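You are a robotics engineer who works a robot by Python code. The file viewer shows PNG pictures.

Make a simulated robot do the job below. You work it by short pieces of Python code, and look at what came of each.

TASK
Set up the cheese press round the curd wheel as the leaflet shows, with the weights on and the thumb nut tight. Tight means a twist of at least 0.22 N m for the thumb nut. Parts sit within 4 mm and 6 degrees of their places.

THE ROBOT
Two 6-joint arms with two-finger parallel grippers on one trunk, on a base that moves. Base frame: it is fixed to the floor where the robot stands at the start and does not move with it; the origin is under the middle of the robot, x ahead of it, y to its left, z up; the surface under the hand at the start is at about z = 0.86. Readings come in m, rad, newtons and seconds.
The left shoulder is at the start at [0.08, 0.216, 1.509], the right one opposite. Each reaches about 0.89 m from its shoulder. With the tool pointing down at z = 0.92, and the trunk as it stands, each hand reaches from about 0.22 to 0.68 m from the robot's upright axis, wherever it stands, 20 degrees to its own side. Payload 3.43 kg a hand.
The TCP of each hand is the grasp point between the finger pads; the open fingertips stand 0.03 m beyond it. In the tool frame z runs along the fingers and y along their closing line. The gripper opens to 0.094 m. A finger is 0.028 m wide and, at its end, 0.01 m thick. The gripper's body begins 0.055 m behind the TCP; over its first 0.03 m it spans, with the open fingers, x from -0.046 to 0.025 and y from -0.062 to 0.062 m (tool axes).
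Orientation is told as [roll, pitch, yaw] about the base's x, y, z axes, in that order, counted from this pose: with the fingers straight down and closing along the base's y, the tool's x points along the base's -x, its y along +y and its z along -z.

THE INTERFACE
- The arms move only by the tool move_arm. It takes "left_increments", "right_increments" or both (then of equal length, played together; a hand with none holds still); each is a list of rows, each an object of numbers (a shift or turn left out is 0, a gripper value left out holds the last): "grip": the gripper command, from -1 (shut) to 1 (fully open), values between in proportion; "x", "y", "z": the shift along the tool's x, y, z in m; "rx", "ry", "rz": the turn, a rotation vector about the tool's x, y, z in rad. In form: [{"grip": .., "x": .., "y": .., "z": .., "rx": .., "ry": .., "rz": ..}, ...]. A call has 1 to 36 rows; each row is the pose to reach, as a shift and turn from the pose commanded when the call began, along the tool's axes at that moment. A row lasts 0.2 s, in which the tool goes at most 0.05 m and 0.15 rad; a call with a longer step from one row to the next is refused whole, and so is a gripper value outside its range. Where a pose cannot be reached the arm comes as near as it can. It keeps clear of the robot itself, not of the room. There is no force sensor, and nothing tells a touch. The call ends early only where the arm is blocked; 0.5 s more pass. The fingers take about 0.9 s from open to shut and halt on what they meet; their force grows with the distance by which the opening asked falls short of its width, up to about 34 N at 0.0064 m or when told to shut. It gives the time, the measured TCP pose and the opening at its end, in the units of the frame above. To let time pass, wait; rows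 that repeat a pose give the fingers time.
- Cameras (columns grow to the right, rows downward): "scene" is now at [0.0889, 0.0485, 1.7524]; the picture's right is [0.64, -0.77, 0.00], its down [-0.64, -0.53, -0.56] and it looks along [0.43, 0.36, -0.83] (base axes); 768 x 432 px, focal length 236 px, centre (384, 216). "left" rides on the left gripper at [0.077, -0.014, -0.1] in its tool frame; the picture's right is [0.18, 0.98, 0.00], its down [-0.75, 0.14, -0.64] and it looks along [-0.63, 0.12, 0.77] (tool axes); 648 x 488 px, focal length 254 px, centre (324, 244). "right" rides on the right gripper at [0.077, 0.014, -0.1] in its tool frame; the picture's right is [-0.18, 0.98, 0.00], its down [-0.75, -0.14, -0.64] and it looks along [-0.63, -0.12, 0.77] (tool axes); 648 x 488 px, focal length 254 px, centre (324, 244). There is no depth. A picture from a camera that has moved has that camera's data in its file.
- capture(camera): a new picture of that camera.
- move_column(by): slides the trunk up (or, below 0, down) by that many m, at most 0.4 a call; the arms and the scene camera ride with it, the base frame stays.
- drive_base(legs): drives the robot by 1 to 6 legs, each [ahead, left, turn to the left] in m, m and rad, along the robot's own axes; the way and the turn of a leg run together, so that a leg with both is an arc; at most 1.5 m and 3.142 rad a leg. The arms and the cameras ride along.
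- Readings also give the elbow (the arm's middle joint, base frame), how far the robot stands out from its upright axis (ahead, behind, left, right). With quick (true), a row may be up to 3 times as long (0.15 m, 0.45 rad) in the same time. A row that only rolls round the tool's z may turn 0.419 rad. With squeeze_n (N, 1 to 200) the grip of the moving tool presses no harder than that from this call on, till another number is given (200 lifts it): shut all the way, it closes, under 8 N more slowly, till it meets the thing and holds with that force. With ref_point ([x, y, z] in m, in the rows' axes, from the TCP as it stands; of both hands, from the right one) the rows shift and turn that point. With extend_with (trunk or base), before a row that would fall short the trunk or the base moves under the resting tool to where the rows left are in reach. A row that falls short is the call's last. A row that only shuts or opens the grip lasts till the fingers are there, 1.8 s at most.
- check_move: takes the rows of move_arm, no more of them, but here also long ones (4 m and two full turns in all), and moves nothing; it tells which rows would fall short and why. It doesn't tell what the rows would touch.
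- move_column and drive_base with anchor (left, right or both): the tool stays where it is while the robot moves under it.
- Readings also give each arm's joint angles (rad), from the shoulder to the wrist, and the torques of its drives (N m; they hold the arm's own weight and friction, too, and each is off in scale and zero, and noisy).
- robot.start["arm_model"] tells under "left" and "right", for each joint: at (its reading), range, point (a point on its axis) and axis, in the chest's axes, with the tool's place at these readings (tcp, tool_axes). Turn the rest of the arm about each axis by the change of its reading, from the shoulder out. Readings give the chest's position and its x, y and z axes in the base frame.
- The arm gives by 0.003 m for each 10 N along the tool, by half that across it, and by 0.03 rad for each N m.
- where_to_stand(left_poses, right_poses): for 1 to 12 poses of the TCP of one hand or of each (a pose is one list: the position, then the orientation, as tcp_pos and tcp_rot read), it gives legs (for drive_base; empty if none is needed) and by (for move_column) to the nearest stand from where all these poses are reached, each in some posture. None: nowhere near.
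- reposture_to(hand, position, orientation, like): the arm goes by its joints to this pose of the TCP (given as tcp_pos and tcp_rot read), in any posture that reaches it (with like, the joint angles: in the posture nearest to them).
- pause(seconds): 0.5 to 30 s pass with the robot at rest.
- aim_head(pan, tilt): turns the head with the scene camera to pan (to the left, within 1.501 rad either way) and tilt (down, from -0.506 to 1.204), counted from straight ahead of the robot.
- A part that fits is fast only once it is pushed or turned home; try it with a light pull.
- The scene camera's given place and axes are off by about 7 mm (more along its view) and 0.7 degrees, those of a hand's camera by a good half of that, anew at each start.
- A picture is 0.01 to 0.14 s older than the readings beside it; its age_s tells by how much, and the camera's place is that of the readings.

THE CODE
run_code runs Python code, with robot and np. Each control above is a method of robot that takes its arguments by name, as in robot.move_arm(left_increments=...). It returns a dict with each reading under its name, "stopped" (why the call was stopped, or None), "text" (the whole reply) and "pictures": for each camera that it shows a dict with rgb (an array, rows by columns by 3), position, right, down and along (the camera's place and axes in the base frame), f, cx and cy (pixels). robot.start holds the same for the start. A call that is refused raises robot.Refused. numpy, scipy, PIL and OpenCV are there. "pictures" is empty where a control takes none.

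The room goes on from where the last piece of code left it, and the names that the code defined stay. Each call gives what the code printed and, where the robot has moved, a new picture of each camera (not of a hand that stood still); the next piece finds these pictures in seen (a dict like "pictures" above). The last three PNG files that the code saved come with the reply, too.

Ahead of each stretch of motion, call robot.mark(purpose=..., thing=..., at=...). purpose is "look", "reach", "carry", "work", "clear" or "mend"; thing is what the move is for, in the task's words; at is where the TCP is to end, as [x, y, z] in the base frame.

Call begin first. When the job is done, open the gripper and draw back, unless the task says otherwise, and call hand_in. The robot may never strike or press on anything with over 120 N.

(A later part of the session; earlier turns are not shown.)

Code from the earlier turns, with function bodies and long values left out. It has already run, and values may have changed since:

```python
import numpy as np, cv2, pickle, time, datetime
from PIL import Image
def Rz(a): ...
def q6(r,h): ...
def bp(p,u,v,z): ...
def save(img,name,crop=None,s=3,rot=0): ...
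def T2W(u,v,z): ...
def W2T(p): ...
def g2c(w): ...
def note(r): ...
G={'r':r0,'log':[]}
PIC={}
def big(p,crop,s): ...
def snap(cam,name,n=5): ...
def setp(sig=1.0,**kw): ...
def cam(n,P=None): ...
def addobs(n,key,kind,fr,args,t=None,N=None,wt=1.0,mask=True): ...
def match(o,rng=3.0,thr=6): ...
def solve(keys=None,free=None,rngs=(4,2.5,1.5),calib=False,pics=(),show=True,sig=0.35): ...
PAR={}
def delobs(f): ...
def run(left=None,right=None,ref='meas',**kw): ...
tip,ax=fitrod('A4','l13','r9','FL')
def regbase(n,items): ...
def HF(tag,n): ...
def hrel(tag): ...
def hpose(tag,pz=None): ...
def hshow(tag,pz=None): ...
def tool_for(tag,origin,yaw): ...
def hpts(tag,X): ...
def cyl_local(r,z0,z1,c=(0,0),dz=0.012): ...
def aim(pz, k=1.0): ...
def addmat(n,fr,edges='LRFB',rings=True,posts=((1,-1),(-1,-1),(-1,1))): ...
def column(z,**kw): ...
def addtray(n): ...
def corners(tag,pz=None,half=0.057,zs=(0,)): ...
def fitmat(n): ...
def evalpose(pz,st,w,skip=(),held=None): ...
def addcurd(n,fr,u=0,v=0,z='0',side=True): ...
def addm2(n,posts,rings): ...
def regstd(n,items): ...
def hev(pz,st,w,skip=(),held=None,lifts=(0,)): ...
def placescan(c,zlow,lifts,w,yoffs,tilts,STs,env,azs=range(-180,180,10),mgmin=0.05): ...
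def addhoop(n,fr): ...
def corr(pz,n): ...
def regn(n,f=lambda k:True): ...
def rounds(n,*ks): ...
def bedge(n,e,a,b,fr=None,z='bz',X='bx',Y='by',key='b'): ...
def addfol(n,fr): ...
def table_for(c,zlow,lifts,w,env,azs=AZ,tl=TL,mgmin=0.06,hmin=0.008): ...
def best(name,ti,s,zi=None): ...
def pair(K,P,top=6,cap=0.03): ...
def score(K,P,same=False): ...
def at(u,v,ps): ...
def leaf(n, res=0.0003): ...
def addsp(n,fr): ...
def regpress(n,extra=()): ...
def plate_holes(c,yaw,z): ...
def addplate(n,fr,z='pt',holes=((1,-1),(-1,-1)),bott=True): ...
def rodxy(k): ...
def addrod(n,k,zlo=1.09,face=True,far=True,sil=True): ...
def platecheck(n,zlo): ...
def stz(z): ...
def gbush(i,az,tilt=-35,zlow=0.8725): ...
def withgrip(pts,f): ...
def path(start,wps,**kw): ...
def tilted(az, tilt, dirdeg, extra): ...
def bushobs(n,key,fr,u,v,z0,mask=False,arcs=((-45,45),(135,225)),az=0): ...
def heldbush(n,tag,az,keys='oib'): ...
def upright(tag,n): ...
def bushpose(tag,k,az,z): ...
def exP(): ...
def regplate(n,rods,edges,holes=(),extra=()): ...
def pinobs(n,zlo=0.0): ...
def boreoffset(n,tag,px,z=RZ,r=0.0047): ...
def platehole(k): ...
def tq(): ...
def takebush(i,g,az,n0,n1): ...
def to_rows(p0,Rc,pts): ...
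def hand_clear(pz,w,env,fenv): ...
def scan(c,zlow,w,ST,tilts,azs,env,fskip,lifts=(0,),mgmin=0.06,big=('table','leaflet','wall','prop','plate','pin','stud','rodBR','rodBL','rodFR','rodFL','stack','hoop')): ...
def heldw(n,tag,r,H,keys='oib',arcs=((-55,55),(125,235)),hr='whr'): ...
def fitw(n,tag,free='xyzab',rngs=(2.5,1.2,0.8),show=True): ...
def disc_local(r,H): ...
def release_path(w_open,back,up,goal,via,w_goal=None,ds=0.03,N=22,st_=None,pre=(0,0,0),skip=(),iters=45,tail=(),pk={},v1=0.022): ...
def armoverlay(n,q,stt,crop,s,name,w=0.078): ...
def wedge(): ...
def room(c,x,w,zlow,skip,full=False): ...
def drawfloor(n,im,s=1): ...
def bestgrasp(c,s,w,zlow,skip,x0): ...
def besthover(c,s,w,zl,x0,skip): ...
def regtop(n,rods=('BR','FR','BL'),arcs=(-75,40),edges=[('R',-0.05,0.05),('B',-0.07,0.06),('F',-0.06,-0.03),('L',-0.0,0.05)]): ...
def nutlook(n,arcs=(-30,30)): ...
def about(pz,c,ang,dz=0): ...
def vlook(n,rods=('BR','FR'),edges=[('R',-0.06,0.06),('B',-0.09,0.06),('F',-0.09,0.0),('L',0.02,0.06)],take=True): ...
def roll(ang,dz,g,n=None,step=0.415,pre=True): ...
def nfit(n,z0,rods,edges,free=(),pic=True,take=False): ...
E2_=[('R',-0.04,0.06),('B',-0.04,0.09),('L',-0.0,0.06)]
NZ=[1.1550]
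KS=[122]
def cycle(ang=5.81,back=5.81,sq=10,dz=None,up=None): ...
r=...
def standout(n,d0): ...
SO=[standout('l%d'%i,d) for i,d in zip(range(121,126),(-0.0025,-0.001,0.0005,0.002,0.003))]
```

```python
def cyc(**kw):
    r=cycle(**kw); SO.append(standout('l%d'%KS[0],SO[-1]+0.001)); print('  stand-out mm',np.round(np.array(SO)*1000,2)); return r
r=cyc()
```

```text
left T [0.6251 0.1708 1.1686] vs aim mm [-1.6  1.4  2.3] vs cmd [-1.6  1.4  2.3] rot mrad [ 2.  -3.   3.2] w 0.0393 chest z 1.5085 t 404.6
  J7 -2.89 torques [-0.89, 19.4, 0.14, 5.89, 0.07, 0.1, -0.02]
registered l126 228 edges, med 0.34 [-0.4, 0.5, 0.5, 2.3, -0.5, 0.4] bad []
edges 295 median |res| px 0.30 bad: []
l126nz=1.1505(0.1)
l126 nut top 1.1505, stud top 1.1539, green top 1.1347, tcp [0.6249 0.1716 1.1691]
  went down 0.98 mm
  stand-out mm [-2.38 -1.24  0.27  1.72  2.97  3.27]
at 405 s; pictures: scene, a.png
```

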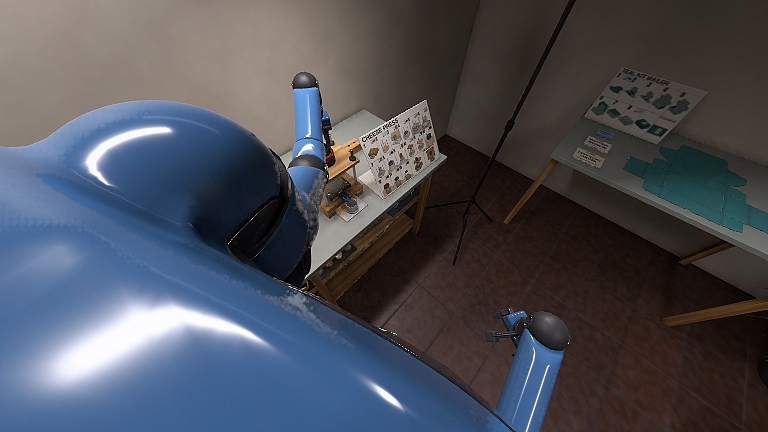

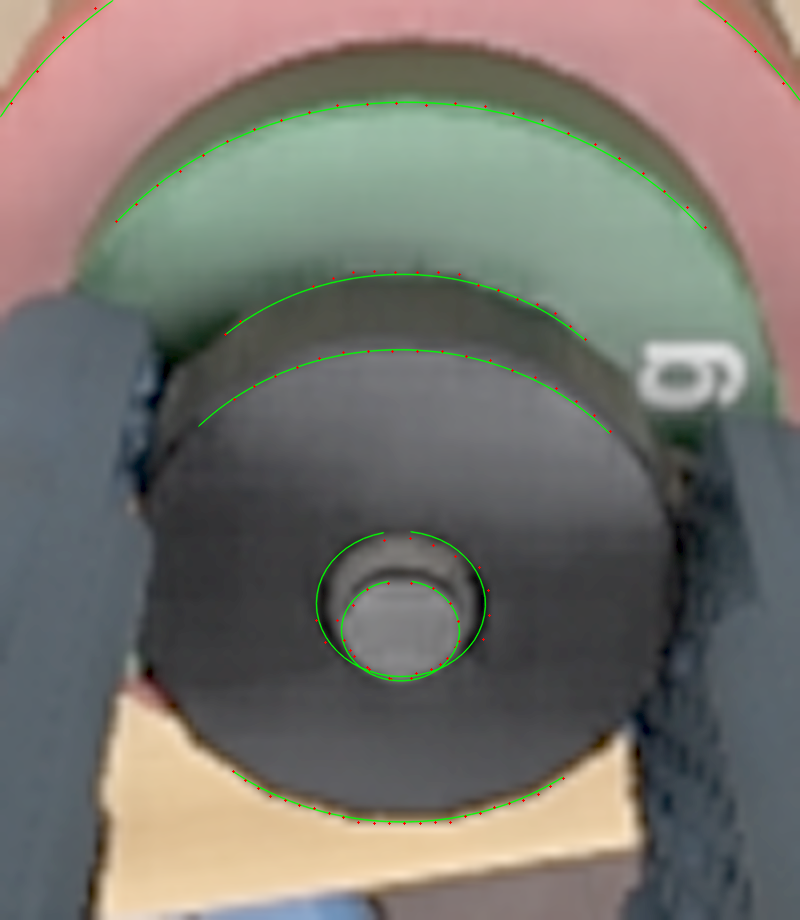

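```python
Image.fromarray(np.hstack([(255*(big(PIC['l%d'%i],(305,195,345,235),8)/255.)**0.55).astype(np.uint8) for i in range(123,127)])).save('a.png')
import matplotlib; matplotlib.use('Agg'); import matplotlib.pyplot as plt
fig,ax=plt.subplots(6,1,figsize=(10,9),sharex=True)
def rim(n):
    k=n+'x'; o=dict(pic=n,cv=('arc',None,(k+'u',k+'v',k+'z','n3r')),ts=np.linspace(132,228,97),wt=1,mask=False); match(o,1.5); c=cam(n)
    ts,uv,nm=o['m']; X=np.array([W2T(bp(c,a,b,PAR[k+'z'])) for a,b in uv]); d=X[:,:2]-[PAR[k+'u'],PAR[k+'v']]
    a=np.degrees(np.unwrap(np.arctan2(d[:,1],d[:,0]))); r=np.hypot(*d.T); r=r-np.polyval(np.polyfit(a,r,2),a); return a,r
for j,i in enumerate(range(121,127)):
    a,r=rim('l%d'%i); ax[j].plot(a,r*1000,'.-'); ax[j].set_ylabel('l%d'%i); ax[j].grid()
    print(i,[(N,round(abs((r*np.exp(1j*N*np.radians(a))).mean())*2000,2),round(np.degrees(np.angle((r*np.exp(1j*N*np.radians(a))).mean()))/N%(360/N),1)) for N in (12,14,16,18,20,24)])
plt.savefig('b.png')
print([ (round(r['t']),r['left_joint torques'][6]) for r in G['log'][-14:]]); tt=np.array([r['left_joint torques'][6] for r in G['log'] if 'left_joint torques' in r]); print(tt.mean(),tt.std(),len(tt)); tt=np.array([r['right_joint torques'][6] for r in G['log'][-100:] if 'right_joint torques' in r]); print('right',tt.mean(),tt.std())
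print(robot.start['arm_model']['left'].keys() if hasattr(robot.start['arm_model']['left'],'keys') else '', G['r']['text'][-900:])
```

```text
Traceback (most recent call last):
  File "code297", line 2, in <module>
    import matplotlib; matplotlib.use('Agg'); import matplotlib.pyplot as plt
    ^^^^^^^^^^^^^^^^^
ModuleNotFoundError: No module named 'matplotlib'
at 405 s; pictures: a.png
```

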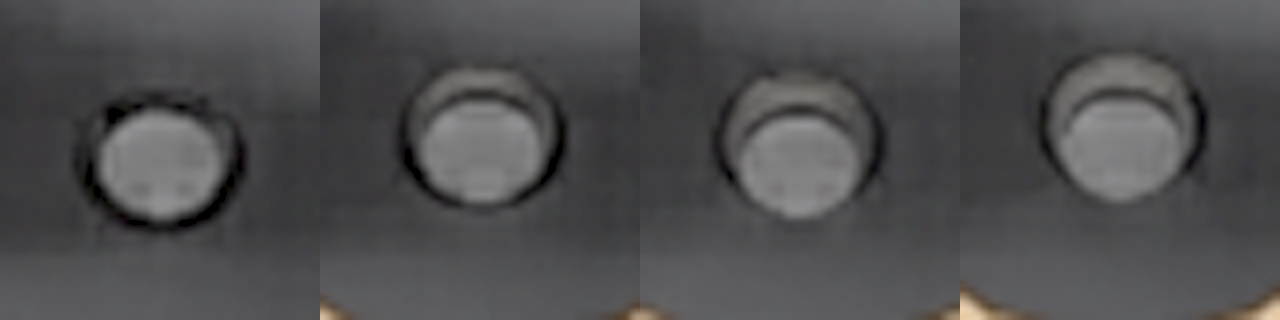

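```python
def rim(n):
    k=n+'x'; o=dict(pic=n,cv=('arc',None,(k+'u',k+'v',k+'z','n3r')),ts=np.linspace(132,228,97),wt=1,mask=False); match(o,1.5); c=cam(n)
    ts,uv,nm=o['m']; X=np.array([W2T(bp(c,a,b,PAR[k+'z'])) for a,b in uv]); d=X[:,:2]-[PAR[k+'u'],PAR[k+'v']]
    a=np.degrees(np.unwrap(np.arctan2(d[:,1],d[:,0]))); r=np.hypot(*d.T); r=r-np.polyval(np.polyfit(a,r,2),a); return a,r
im=np.full((720,1000,3),255,np.uint8)
for j,i in enumerate(range(121,127)):
    a,r=rim('l%d'%i); cv2.polylines(im,[np.stack([(a-90)*6+100,60+120*j-r*1e5],1).astype(np.int32)],False,(0,0,200),1); cv2.putText(im,'l%d'%i,(5,60+120*j),0,0.5,(0,0,0),1)
    print(i,a[0].round(),[(N,float(round(abs((r*np.exp(1j*N*np.radians(a))).mean())*2000,2)),float(round(np.degrees(np.angle((r*np.exp(1j*N*np.radians(a))).mean()))/N%(360/N),1))) for N in (14,16,18,20,24)])
Image.fromarray(im).save('b.png')
print([ (round(r['t']),r['left_joint torques'][6]) for r in G['log'][-14:]]); tt=np.array([r['left_joint torques'][6] for r in G['log'][:-6] if 'left_joint torques' in r]); print(tt.mean(),np.median(tt),tt.std(),len(tt)); tt=np.array([r['right_joint torques'][6] for r in G['log'][-100:] if 'right_joint torques' in r]); print('right',tt.mean(),tt.std())
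print(G['r']['text'][:1500])
Image.fromarray(np.vstack([(255*(big(PIC['l%d'%i],(280,160,372,250),5)/255.)**0.55).astype(np.uint8) for i in (125,126)])).save('a.png')
```

```text
121 93.0 [(14, 0.03, 7.2), (16, 0.11, 4.7), (18, 0.16, 0.2), (20, 0.1, 14.4), (24, 0.05, 6.3)]
122 120.0 [(14, 0.03, 11.0), (16, 0.1, 9.2), (18, 0.14, 7.0), (20, 0.08, 5.0), (24, 0.04, 3.9)]
123 119.0 [(14, 0.07, 14.4), (16, 0.13, 15.1), (18, 0.17, 13.1), (20, 0.08, 10.4), (24, 0.06, 2.1)]
124 120.0 [(14, 0.02, 3.0), (16, 0.11, 2.7), (18, 0.15, 0.9), (20, 0.07, 17.1), (24, 0.03, 4.4)]
125 120.0 [(14, 0.02, 16.4), (16, 0.14, 10.8), (18, 0.19, 7.9), (20, 0.1, 5.8), (24, 0.04, 8.2)]
126 120.0 [(14, 0.02, 6.2), (16, 0.09, 0.5), (18, 0.13, 18.4), (20, 0.08, 14.9), (24, 0.02, 2.6)]
[(352, 0.0), (354, 0.02), (355, 0.03), (356, 0.02), (357, 0.03), (358, 0.01), (359, -0.03), (362, -0.06), (365, 0.0), (370, -0.08), (379, 0.05), (387, 0.15), (396, -0.08), (405, -0.02)]
0.0063120567375886515 0.01 0.0618326653729026 141
right -0.012900000000000002 0.055736792157425066
t: 404.6
left_tcp_pos: [0.5152, 0.3931, 1.1686]
left_tcp_rot: [-0.003, 0.002, 3.139]
left_gripper_width: 0.0393
left_joint angles: [0.852, 0.918, 0.0, 0.942, -0.003, -1.859, -2.89]
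left_joint torques: [-0.89, 19.4, 0.14, 5.89, 0.07, 0.1, -0.02]
left_elbow: [0.2089, 0.4745, 1.3177]
right_tcp_pos: [-0.2924, 0.0926, 0.9912]
right_tcp_rot: [0.07, -0.129, -1.709]
right_gripper_width: 0.0937
right_joint angles: [-0.164, -0.162, 0.0, 2.005, -0.038, -1.7, 0.754]
right_joint torques: [-0.05, 4.43, 0.34, 7.16, -0.06, 0.19, -0.1]
right_elbow: [-0.4896, 0.3761, 1.1444]
left joints allow a turn about the tool's z of: [0.0, -5.76]
trunk travel left (down, up): [-0.84, 0.0]
robot x, y, heading: [-0.3197, 0.5284, -1.107]
stands out: [0.546, 0.412, 0.787, 0.371]
chest position: [-0.3188, 0.5262, 1.5085]
chest axes: [[0.4468, -0.8946, 0.0], [0.8946, 0.4468, 0.0001], [-0.0001, 0.0, 1.0]]
head pan, tilt: [0.689, 0.974]
at 405 s; pictures: b.png, a.png
```

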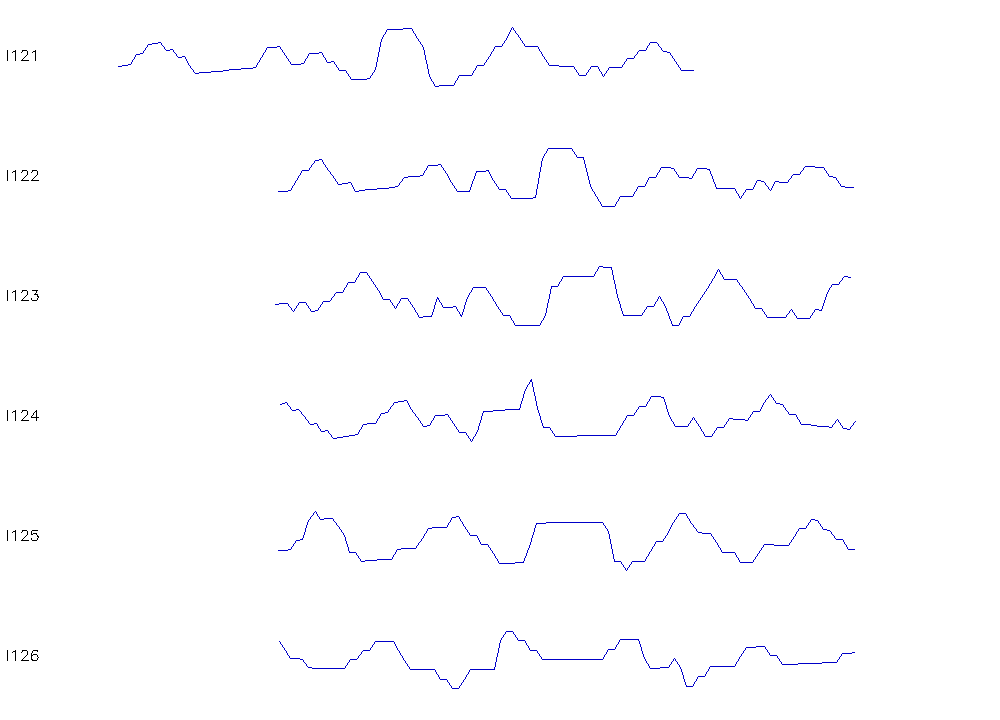

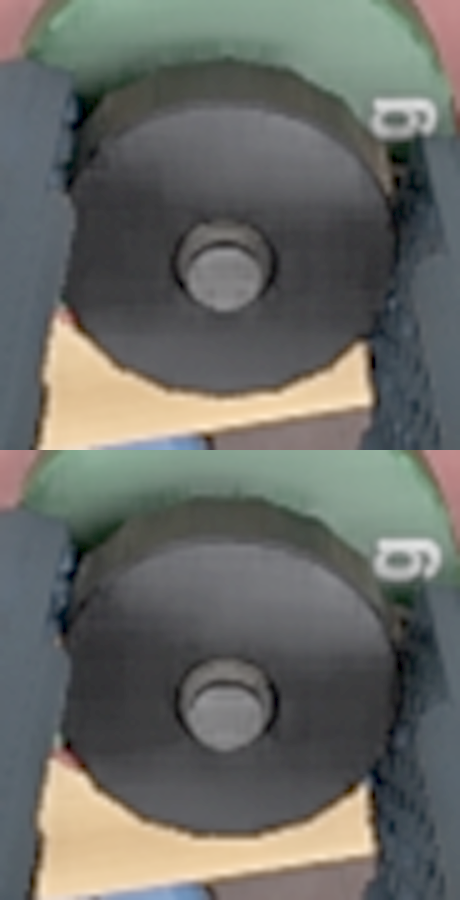

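```python
def phase(n):
    a,r=rim(n); z=(r*np.exp(18j*np.radians(a))).mean(); return float(np.degrees(np.angle(z))/18%20)
def reads(k=4):
    T=[G['r']['left_joint torques'][6]]; J=[G['r']['left_joint angles'][6]]
    for i in range(k-1):
        r=note(robot.pause(seconds=0.5)); T.append(r['left_joint torques'][6]); J.append(r['left_joint angles'][6])
    print('  J7 torque',T,'mean %.3f'%np.mean(T),'J7',J); return np.mean(T)
p,R=G['cmd']['left']; go_=g2c(0.051); back=np.radians(60)
pts=[(p,R,go_)]+[(p,R@Rz(-back*s),go_) for s in (0.36,0.72,1.0)]; R1=pts[-1][1]
pts+=[(p,R1,-1.0)]+[(p,R1@Rz(a),-1.0) for a in (0.025,0.05)]
robot.mark(purpose='work',thing='thumb nut',at=[float(x) for x in T2W(0.6252,0.1717,1.168)])
r=run(left=pts,squeeze_n=20); reads(4); print('expected J7 %.3f'%(-2.893+back-0.05))
n='l127'; snap('left',n); save(PIC[n],'a.png',(260,120,390,260),6)
```

```text
left T [0.6253 0.1701 1.1659] vs aim mm [-1.4  0.7 -0.4] vs cmd [-1.4  0.7 -0.4] rot mrad [-0.2 -1.4  4.1] w 0.0385 chest z 1.5084 t 408.3
  J7 torque [-0.19, -0.09, -0.12, -0.08] mean -0.120 J7 [-1.89, -1.89, -1.89, -1.892]
expected J7 -1.896
at 410 s; pictures: scene, left, a.png
```

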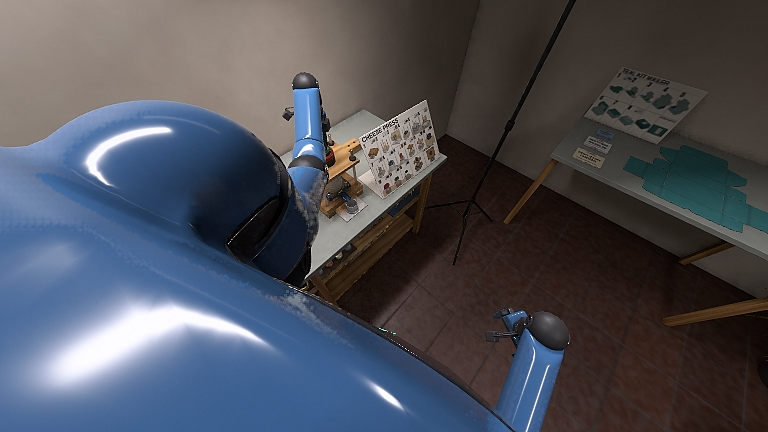

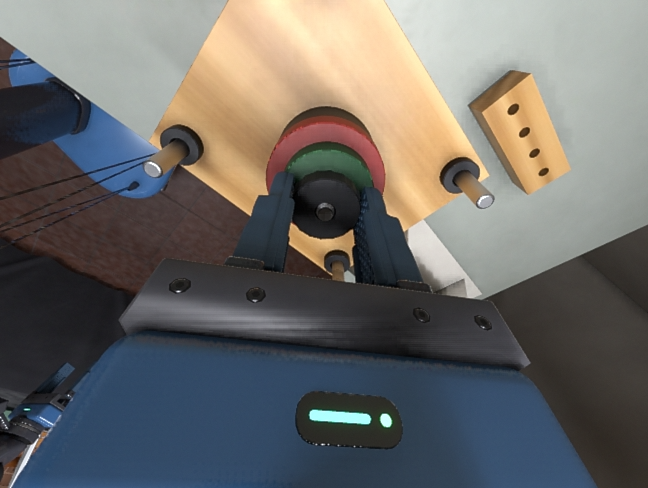

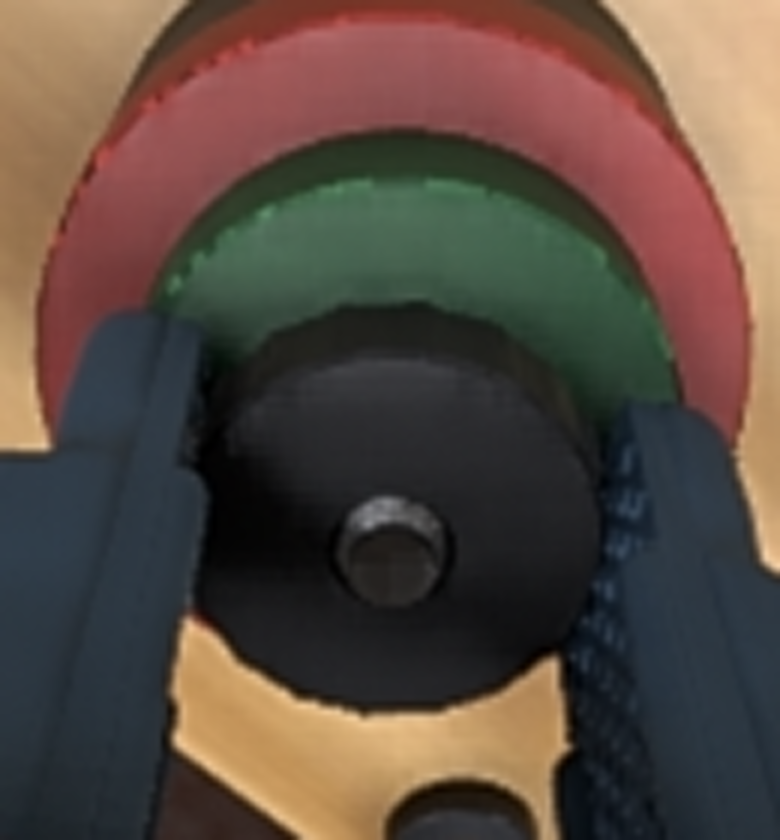

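```python
def step(a,sq,k=4):
    p,R=G['cmd']['left']; m=max(2,int(np.ceil(a/0.04)))
    r=run(left=[(p,R@Rz(a*s),-1.0) for s in np.arange(1,m+1)/m],squeeze_n=sq); return reads(k)
E3=[('R',-0.06,0.06),('B',-0.09,0.06),('L',-0.06,0.06),('F',0.03,0.09)]
def state(n,take=True,rods=('BR','FL'),edges=[('B',-0.06,0.09),('L',-0.06,0.06)]):
    nfit(n,NZ[-1],rods,edges,take=take); d=standout(n,SO[-1]); print('  stand-out %.2f knurl phase %.1f'%(d*1000,phase(n)))
print(phase('l126')); state('l127',take=False)
T=step(0.08,20); state('l128')
```

```text
18.40498038539683
registered l127 168 edges, med 0.28 [-1.1, 0.9, 0.9, 1.6, -1.6, 0.6] bad ['PB']
edges 233 median |res| px 0.22 bad: []
l127nz=1.1504(0.1)
l127 nut top 1.1504, stud top 1.1539, green top 1.1347, tcp [0.6246 0.1716 1.1669]
  stand-out 2.68 knurl phase 17.7
left T [0.6255 0.1701 1.1662] vs aim mm [-1.2  0.7 -0.1] vs cmd [-1.2  0.7 -0.1] rot mrad [3.1 0.7 7.1] w 0.0382 chest z 1.5084 t 410.5
  J7 torque [-0.06, -0.04, -0.05, -0.09] mean -0.060 J7 [-1.967, -1.967, -1.967, -1.969]
registered l128 175 edges, med 0.31 [-1.4, 1.0, 1.0, 1.4, -4.0, 1.9] bad ['PB', 'PL']
edges 232 median |res| px 0.21 bad: []
l128nz=1.1506(0.1)
l128 nut top 1.1506, stud top 1.1539, green top 1.1347, tcp [0.6247 0.1715 1.1673]
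  stand-out 2.80 knurl phase 17.3
at 412 s; pictures: scene, left, a.png
```

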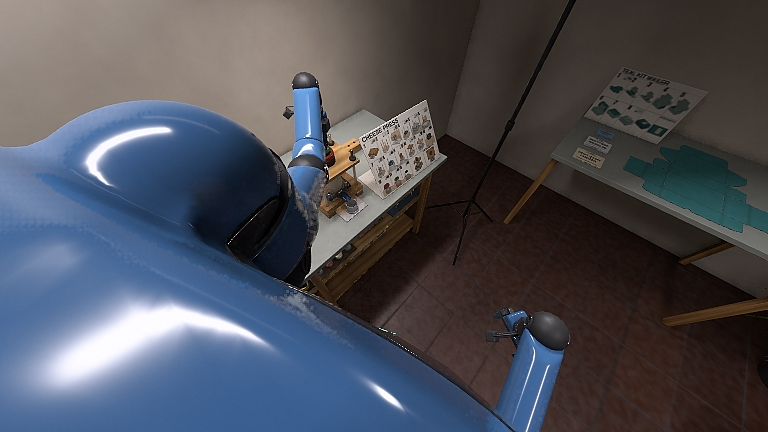

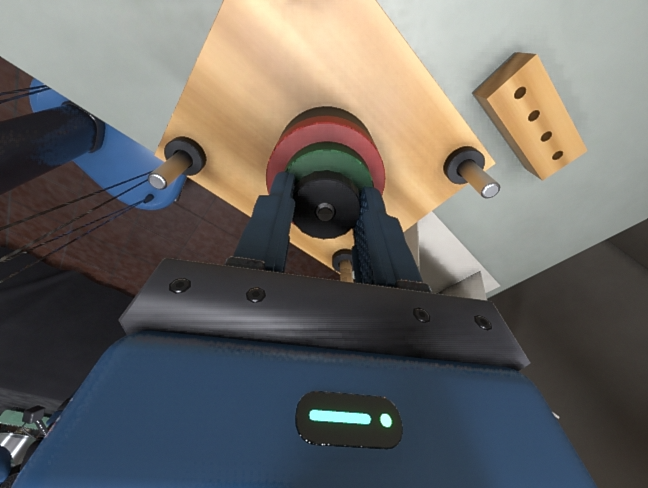

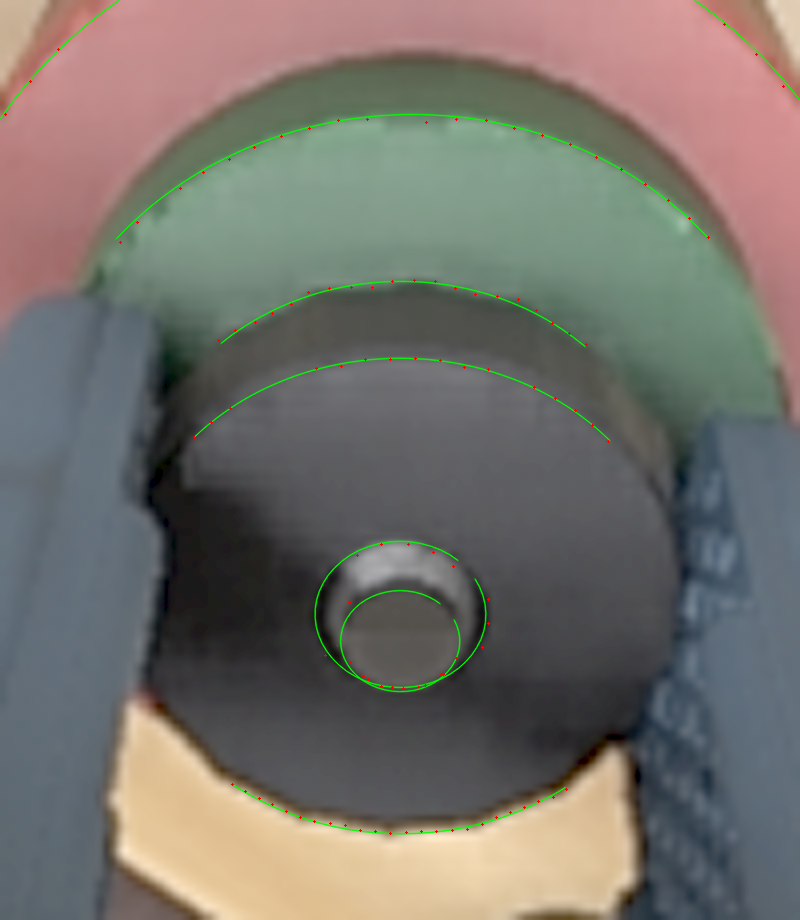

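```python
A=[(255*(big(PIC[k],(285,162,367,246),8)/255.)**0.5).astype(np.uint8) for k in ('l127','l128')]
Image.fromarray(np.hstack(A)).save('a.png')
d=PIC['l128']['rgb'].astype(float).mean(-1)-PIC['l127']['rgb'].astype(float).mean(-1)
Image.fromarray(cv2.resize(np.clip(128+4*d[162:246,285:367],0,255).astype(np.uint8),None,fx=8,fy=8,interpolation=cv2.INTER_CUBIC)).save('b.png')
for r in G['log'][-12:]: print(r['t'],r['left_joint torques'],r['left_joint angles'][6],r['left_gripper_width'],r['left_tcp_rot'])
```

```text
378.9 [-0.57, 22.16, 0.35, 6.16, -0.01, 0.03, 0.05] -2.896 0.039 [-0.003, -0.004, 3.131]
387.3 [-0.52, 20.39, 0.36, 5.87, 0.0, -0.05, 0.15] -2.89 0.0384 [-0.001, -0.002, 3.139]
395.8 [-0.72, 19.8, -0.02, 6.56, 0.05, -0.31, -0.08] -2.894 0.0385 [0.001, 0.003, 3.134]
404.6 [-0.89, 19.4, 0.14, 5.89, 0.07, 0.1, -0.02] -2.89 0.0393 [-0.003, 0.002, 3.139]
408.3 [-0.83, 20.61, 0.34, 6.84, 0.01, -0.19, -0.19] -1.89 0.0385 [0.001, 0.001, -2.146]
408.8 [-0.43, 20.9, 0.56, 6.57, 0.03, -0.18, -0.09] -1.89 0.0385 [0.001, 0.001, -2.146]
409.3 [-0.71, 20.79, 0.14, 6.64, 0.02, -0.22, -0.12] -1.89 0.0385 [0.001, 0.001, -2.146]
409.8 [-0.62, 20.95, 0.17, 6.39, 0.0, -0.16, -0.08] -1.892 0.0385 [0.001, 0.001, -2.146]
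410.5 [-0.66, 22.68, 0.31, 6.69, 0.0, 0.03, -0.06] -1.967 0.0382 [-0.003, 0.001, -2.223]
411.0 [-1.19, 22.78, 0.52, 6.98, -0.02, 0.02, -0.04] -1.967 0.0381 [-0.003, 0.001, -2.223]
411.5 [-0.39, 23.04, 0.3, 6.74, -0.02, 0.03, -0.05] -1.967 0.0381 [-0.003, 0.001, -2.223]
412.0 [-0.55, 22.54, 0.03, 7.25, -0.01, 0.06, -0.09] -1.969 0.0379 [-0.003, 0.0, -2.223]
at 412 s; pictures: a.png, b.png
```

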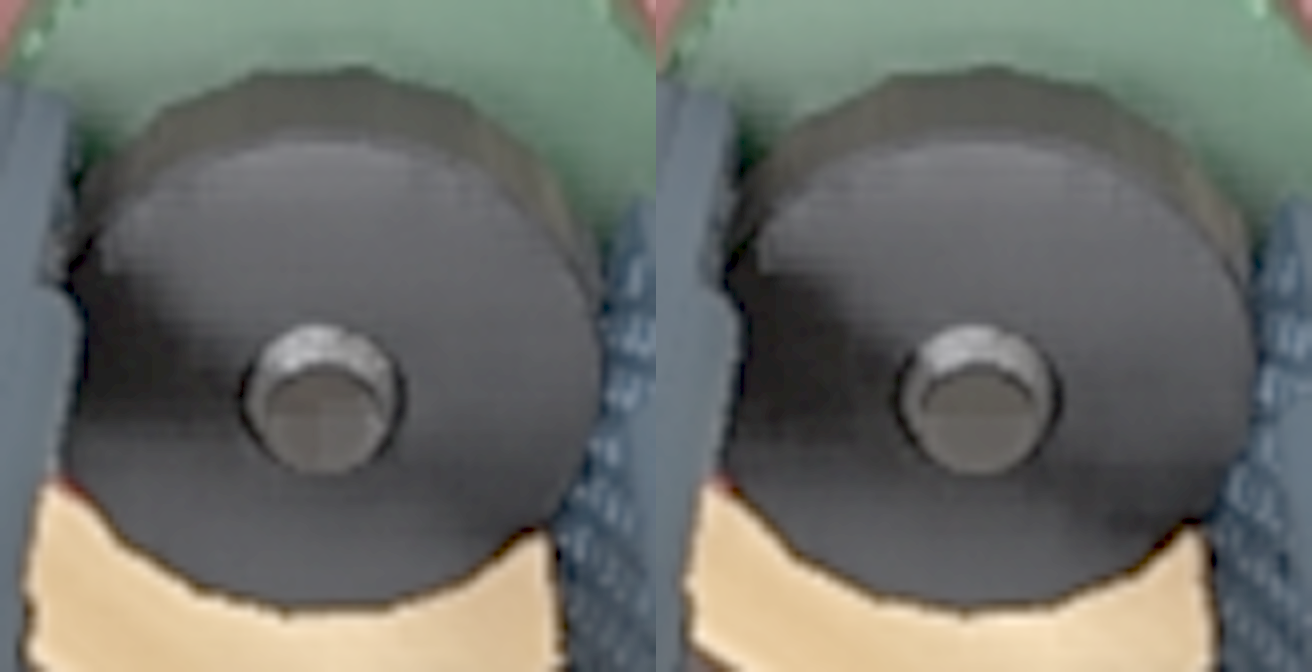

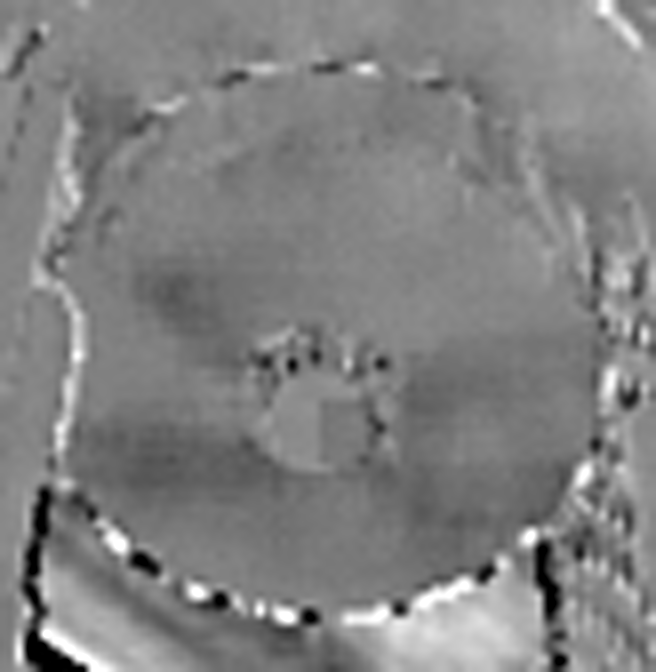

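```python
snap('left','l129')
save(PIC['l129'],'a.png',None,1) if False else None
import inspect
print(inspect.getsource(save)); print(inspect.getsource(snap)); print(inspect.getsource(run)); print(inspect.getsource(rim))
from PIL import Image
Image.fromarray(PIC['l129']['rgb']).resize((1296,976),Image.LANCZOS).save('a.png')
snap('scene','s19')
Image.fromarray(PIC['s19']['rgb']).resize((1536,864),Image.LANCZOS).save('b.png')
```

```text
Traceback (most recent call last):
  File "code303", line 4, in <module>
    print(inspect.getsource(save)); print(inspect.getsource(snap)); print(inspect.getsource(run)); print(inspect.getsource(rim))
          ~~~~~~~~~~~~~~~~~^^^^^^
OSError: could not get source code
at 412 s; pictures: none, as the robot has not moved
```

```python
from PIL import Image
Image.fromarray(PIC['l129']['rgb']).resize((1296,976),Image.LANCZOS).save('a.png')
snap('scene','s19')
Image.fromarray(PIC['s19']['rgb']).resize((1536,864),Image.LANCZOS).save('b.png')
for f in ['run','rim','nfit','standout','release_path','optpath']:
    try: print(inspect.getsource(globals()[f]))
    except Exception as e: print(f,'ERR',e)
```

```text
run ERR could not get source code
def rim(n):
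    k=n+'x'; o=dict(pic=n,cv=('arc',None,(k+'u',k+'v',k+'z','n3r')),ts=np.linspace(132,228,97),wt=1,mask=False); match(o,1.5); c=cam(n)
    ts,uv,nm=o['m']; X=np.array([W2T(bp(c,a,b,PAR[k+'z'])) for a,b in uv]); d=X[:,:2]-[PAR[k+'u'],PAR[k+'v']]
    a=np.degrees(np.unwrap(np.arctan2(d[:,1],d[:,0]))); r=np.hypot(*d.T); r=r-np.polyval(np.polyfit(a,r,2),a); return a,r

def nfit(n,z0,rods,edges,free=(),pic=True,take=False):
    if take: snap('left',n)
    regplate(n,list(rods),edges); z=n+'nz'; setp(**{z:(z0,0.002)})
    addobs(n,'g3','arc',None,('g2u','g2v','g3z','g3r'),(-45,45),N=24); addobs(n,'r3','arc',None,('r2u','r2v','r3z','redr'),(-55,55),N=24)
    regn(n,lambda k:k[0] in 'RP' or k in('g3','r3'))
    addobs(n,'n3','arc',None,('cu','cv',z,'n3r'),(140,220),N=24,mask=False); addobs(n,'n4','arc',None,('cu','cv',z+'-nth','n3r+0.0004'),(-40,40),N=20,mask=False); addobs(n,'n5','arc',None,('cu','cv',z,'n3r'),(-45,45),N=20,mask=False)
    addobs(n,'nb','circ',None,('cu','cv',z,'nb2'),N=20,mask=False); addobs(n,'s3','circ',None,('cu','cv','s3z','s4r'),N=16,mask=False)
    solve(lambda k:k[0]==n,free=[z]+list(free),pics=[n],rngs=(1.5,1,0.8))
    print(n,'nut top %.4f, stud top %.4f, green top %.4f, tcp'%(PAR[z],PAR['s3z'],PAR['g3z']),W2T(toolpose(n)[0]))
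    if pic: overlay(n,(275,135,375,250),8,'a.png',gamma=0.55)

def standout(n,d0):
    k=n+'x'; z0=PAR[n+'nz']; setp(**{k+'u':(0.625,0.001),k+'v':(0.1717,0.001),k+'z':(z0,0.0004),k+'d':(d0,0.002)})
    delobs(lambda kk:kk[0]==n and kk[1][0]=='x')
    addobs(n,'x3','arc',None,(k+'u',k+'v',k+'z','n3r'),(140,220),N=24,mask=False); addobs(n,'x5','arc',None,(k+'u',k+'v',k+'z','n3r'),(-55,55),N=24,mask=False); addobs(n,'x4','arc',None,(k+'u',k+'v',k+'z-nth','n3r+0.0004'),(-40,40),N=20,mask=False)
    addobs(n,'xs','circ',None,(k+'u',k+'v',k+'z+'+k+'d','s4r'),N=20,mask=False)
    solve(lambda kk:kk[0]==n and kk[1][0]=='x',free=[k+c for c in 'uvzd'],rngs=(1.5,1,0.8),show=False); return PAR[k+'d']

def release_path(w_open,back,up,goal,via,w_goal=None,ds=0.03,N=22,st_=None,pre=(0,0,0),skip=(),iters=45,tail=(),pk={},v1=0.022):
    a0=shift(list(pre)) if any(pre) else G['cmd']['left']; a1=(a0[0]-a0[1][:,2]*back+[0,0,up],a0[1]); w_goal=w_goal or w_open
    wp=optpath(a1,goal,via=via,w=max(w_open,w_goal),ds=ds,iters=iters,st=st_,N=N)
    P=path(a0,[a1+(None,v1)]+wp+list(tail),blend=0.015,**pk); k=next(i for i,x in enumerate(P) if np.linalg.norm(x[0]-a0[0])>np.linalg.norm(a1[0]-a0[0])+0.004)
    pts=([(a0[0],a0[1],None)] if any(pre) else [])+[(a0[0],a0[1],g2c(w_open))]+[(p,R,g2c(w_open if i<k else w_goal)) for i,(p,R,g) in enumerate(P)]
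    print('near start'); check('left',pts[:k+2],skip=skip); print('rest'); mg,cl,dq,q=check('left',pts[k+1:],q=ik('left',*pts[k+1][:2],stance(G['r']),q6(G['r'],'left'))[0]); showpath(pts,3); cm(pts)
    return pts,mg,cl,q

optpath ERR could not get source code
at 412 s; pictures: a.png, b.png
```

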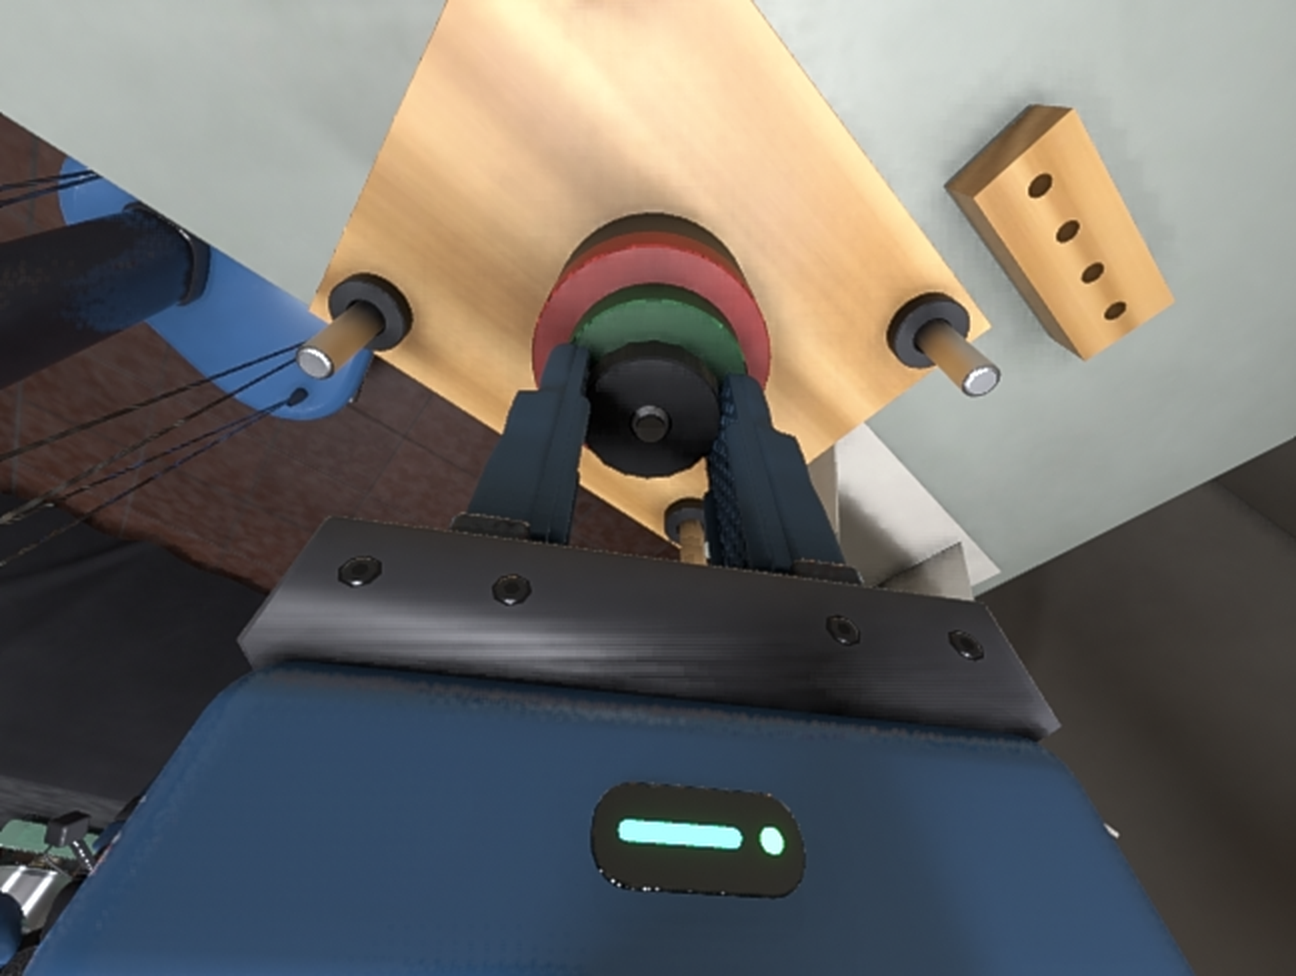

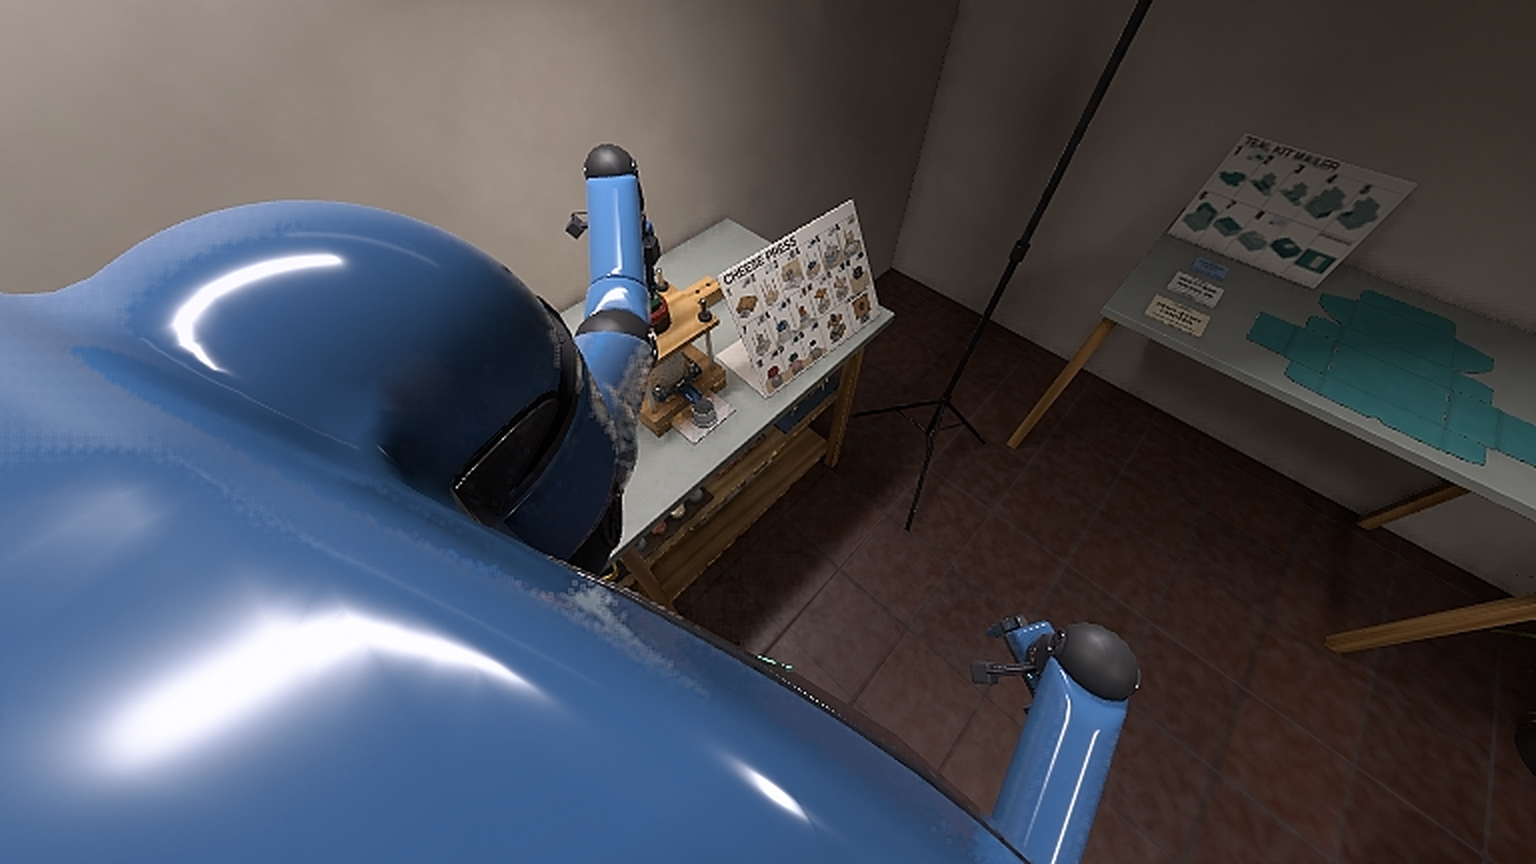

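```python
p,R=G['cmd']['left']
robot.mark(purpose='work',thing='thumb nut',at=[float(x) for x in p])
a=0.16; m=3
r=run(left=[(p,R,-1.0),(p,R,-1.0)]+[(p,R@Rz(a*s),-1.0) for s in np.arange(1,m+1)/m],squeeze_n=34)
print(r['stopped'],r['left_gripper_width'],r['left_joint torques'],r['left_joint angles'],r['left_tcp_rot'])
TT_=[r['left_joint torques'][6]]
for i in range(6):
    c=robot.capture(camera='left')
    TT_.append(c.get('left_joint torques',[None]*7)[6])
print(TT_)
state('l130')
```

```text
left T [0.6257 0.1705 1.1662] vs aim mm [-1.   1.1 -0.1] vs cmd [-1.   1.1 -0.1] rot mrad [ 3.  -2.1 15.2] w 0.0378 chest z 1.5075 t 413.3
None 0.0378 [-0.52, 21.59, 0.39, 7.24, 0.08, -0.32, -0.54] [0.852, 0.918, 0.0, 0.942, -0.003, -1.861, -2.121] [-0.002, 0.003, -2.375]
[-0.54, None, None, None, None, None, None]
registered l130 167 edges, med 0.37 [-0.8, 0.8, 1.8, -0.7, -1.8, 1.7] bad ['PB', 'PL']
edges 231 median |res| px 0.31 bad: [(('l130', 'PL'), 21, 0.7)]
l130nz=1.1509(0.1)
l130 nut top 1.1509, stud top 1.1539, green top 1.1347, tcp [0.6252 0.1718 1.1678]
  stand-out 3.17 knurl phase 11.7
at 413 s; pictures: scene, left, a.png
```

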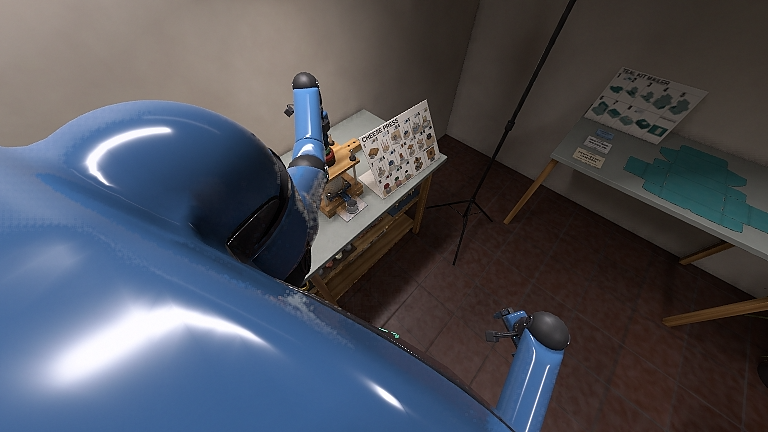

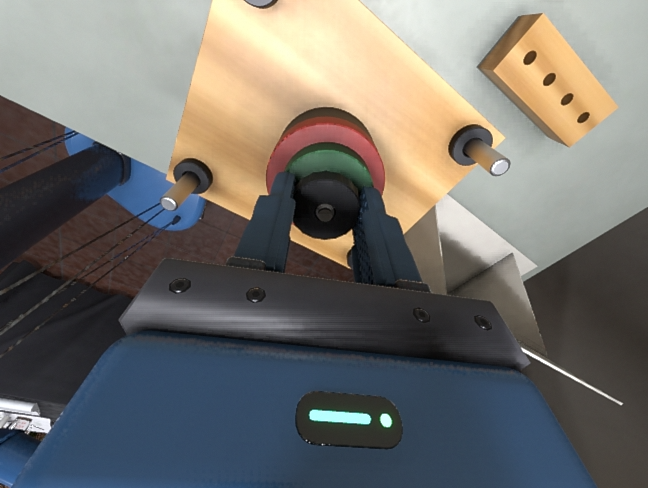

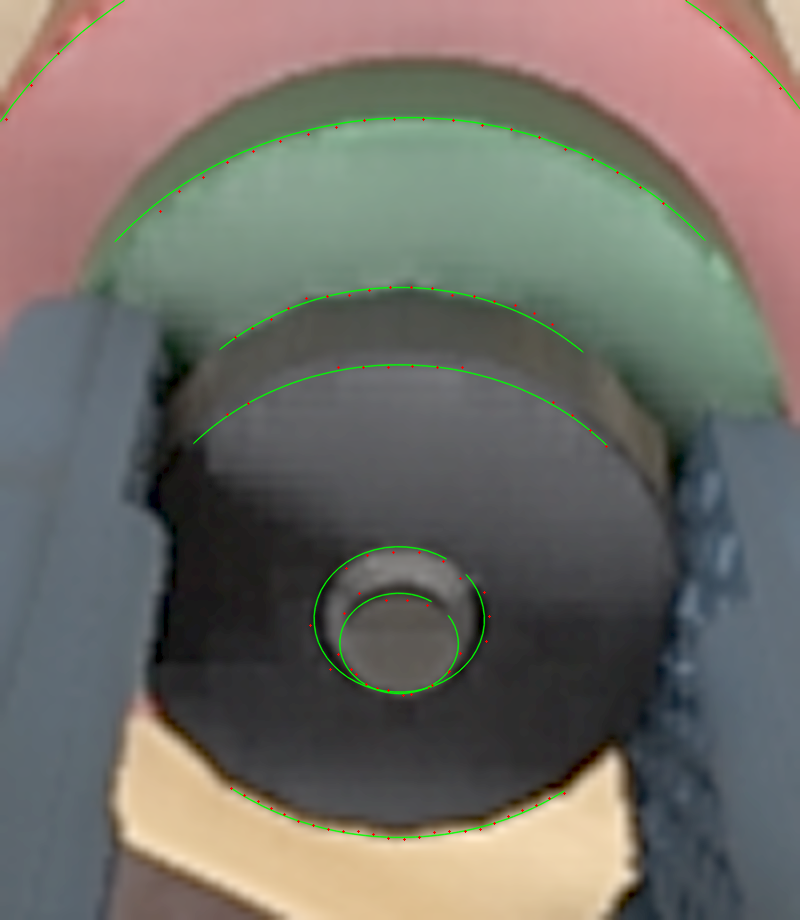

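```python
reads(4); print(G['r']['left_tcp_rot'],G['r']['left_gripper_width'])
state('l131')
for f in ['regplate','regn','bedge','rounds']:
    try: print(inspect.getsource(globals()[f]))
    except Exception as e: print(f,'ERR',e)
print({k:round(v,4) for k,v in PAR.items() if k[0] in 'PRb' and len(k)<=5})
```

```text
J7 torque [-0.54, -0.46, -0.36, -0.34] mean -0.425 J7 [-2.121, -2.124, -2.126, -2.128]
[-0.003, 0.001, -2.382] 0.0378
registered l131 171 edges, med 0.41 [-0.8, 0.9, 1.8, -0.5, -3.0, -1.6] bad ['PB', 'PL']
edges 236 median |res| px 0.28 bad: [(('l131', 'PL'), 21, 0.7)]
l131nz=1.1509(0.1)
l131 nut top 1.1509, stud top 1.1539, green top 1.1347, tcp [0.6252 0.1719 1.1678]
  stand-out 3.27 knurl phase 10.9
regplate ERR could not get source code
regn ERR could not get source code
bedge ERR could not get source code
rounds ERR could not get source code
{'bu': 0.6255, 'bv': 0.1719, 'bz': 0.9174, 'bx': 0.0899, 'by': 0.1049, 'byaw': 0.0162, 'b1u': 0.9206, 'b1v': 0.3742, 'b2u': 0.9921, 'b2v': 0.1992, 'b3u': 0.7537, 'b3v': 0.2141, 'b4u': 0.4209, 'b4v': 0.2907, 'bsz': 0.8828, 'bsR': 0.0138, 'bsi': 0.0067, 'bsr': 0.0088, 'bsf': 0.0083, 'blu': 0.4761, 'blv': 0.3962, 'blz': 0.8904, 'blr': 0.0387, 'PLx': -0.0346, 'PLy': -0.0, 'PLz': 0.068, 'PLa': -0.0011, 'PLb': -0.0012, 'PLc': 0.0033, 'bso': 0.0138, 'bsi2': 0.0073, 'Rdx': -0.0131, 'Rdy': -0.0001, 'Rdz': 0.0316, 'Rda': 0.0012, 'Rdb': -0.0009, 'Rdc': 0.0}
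at 415 s; pictures: scene, a.png
```

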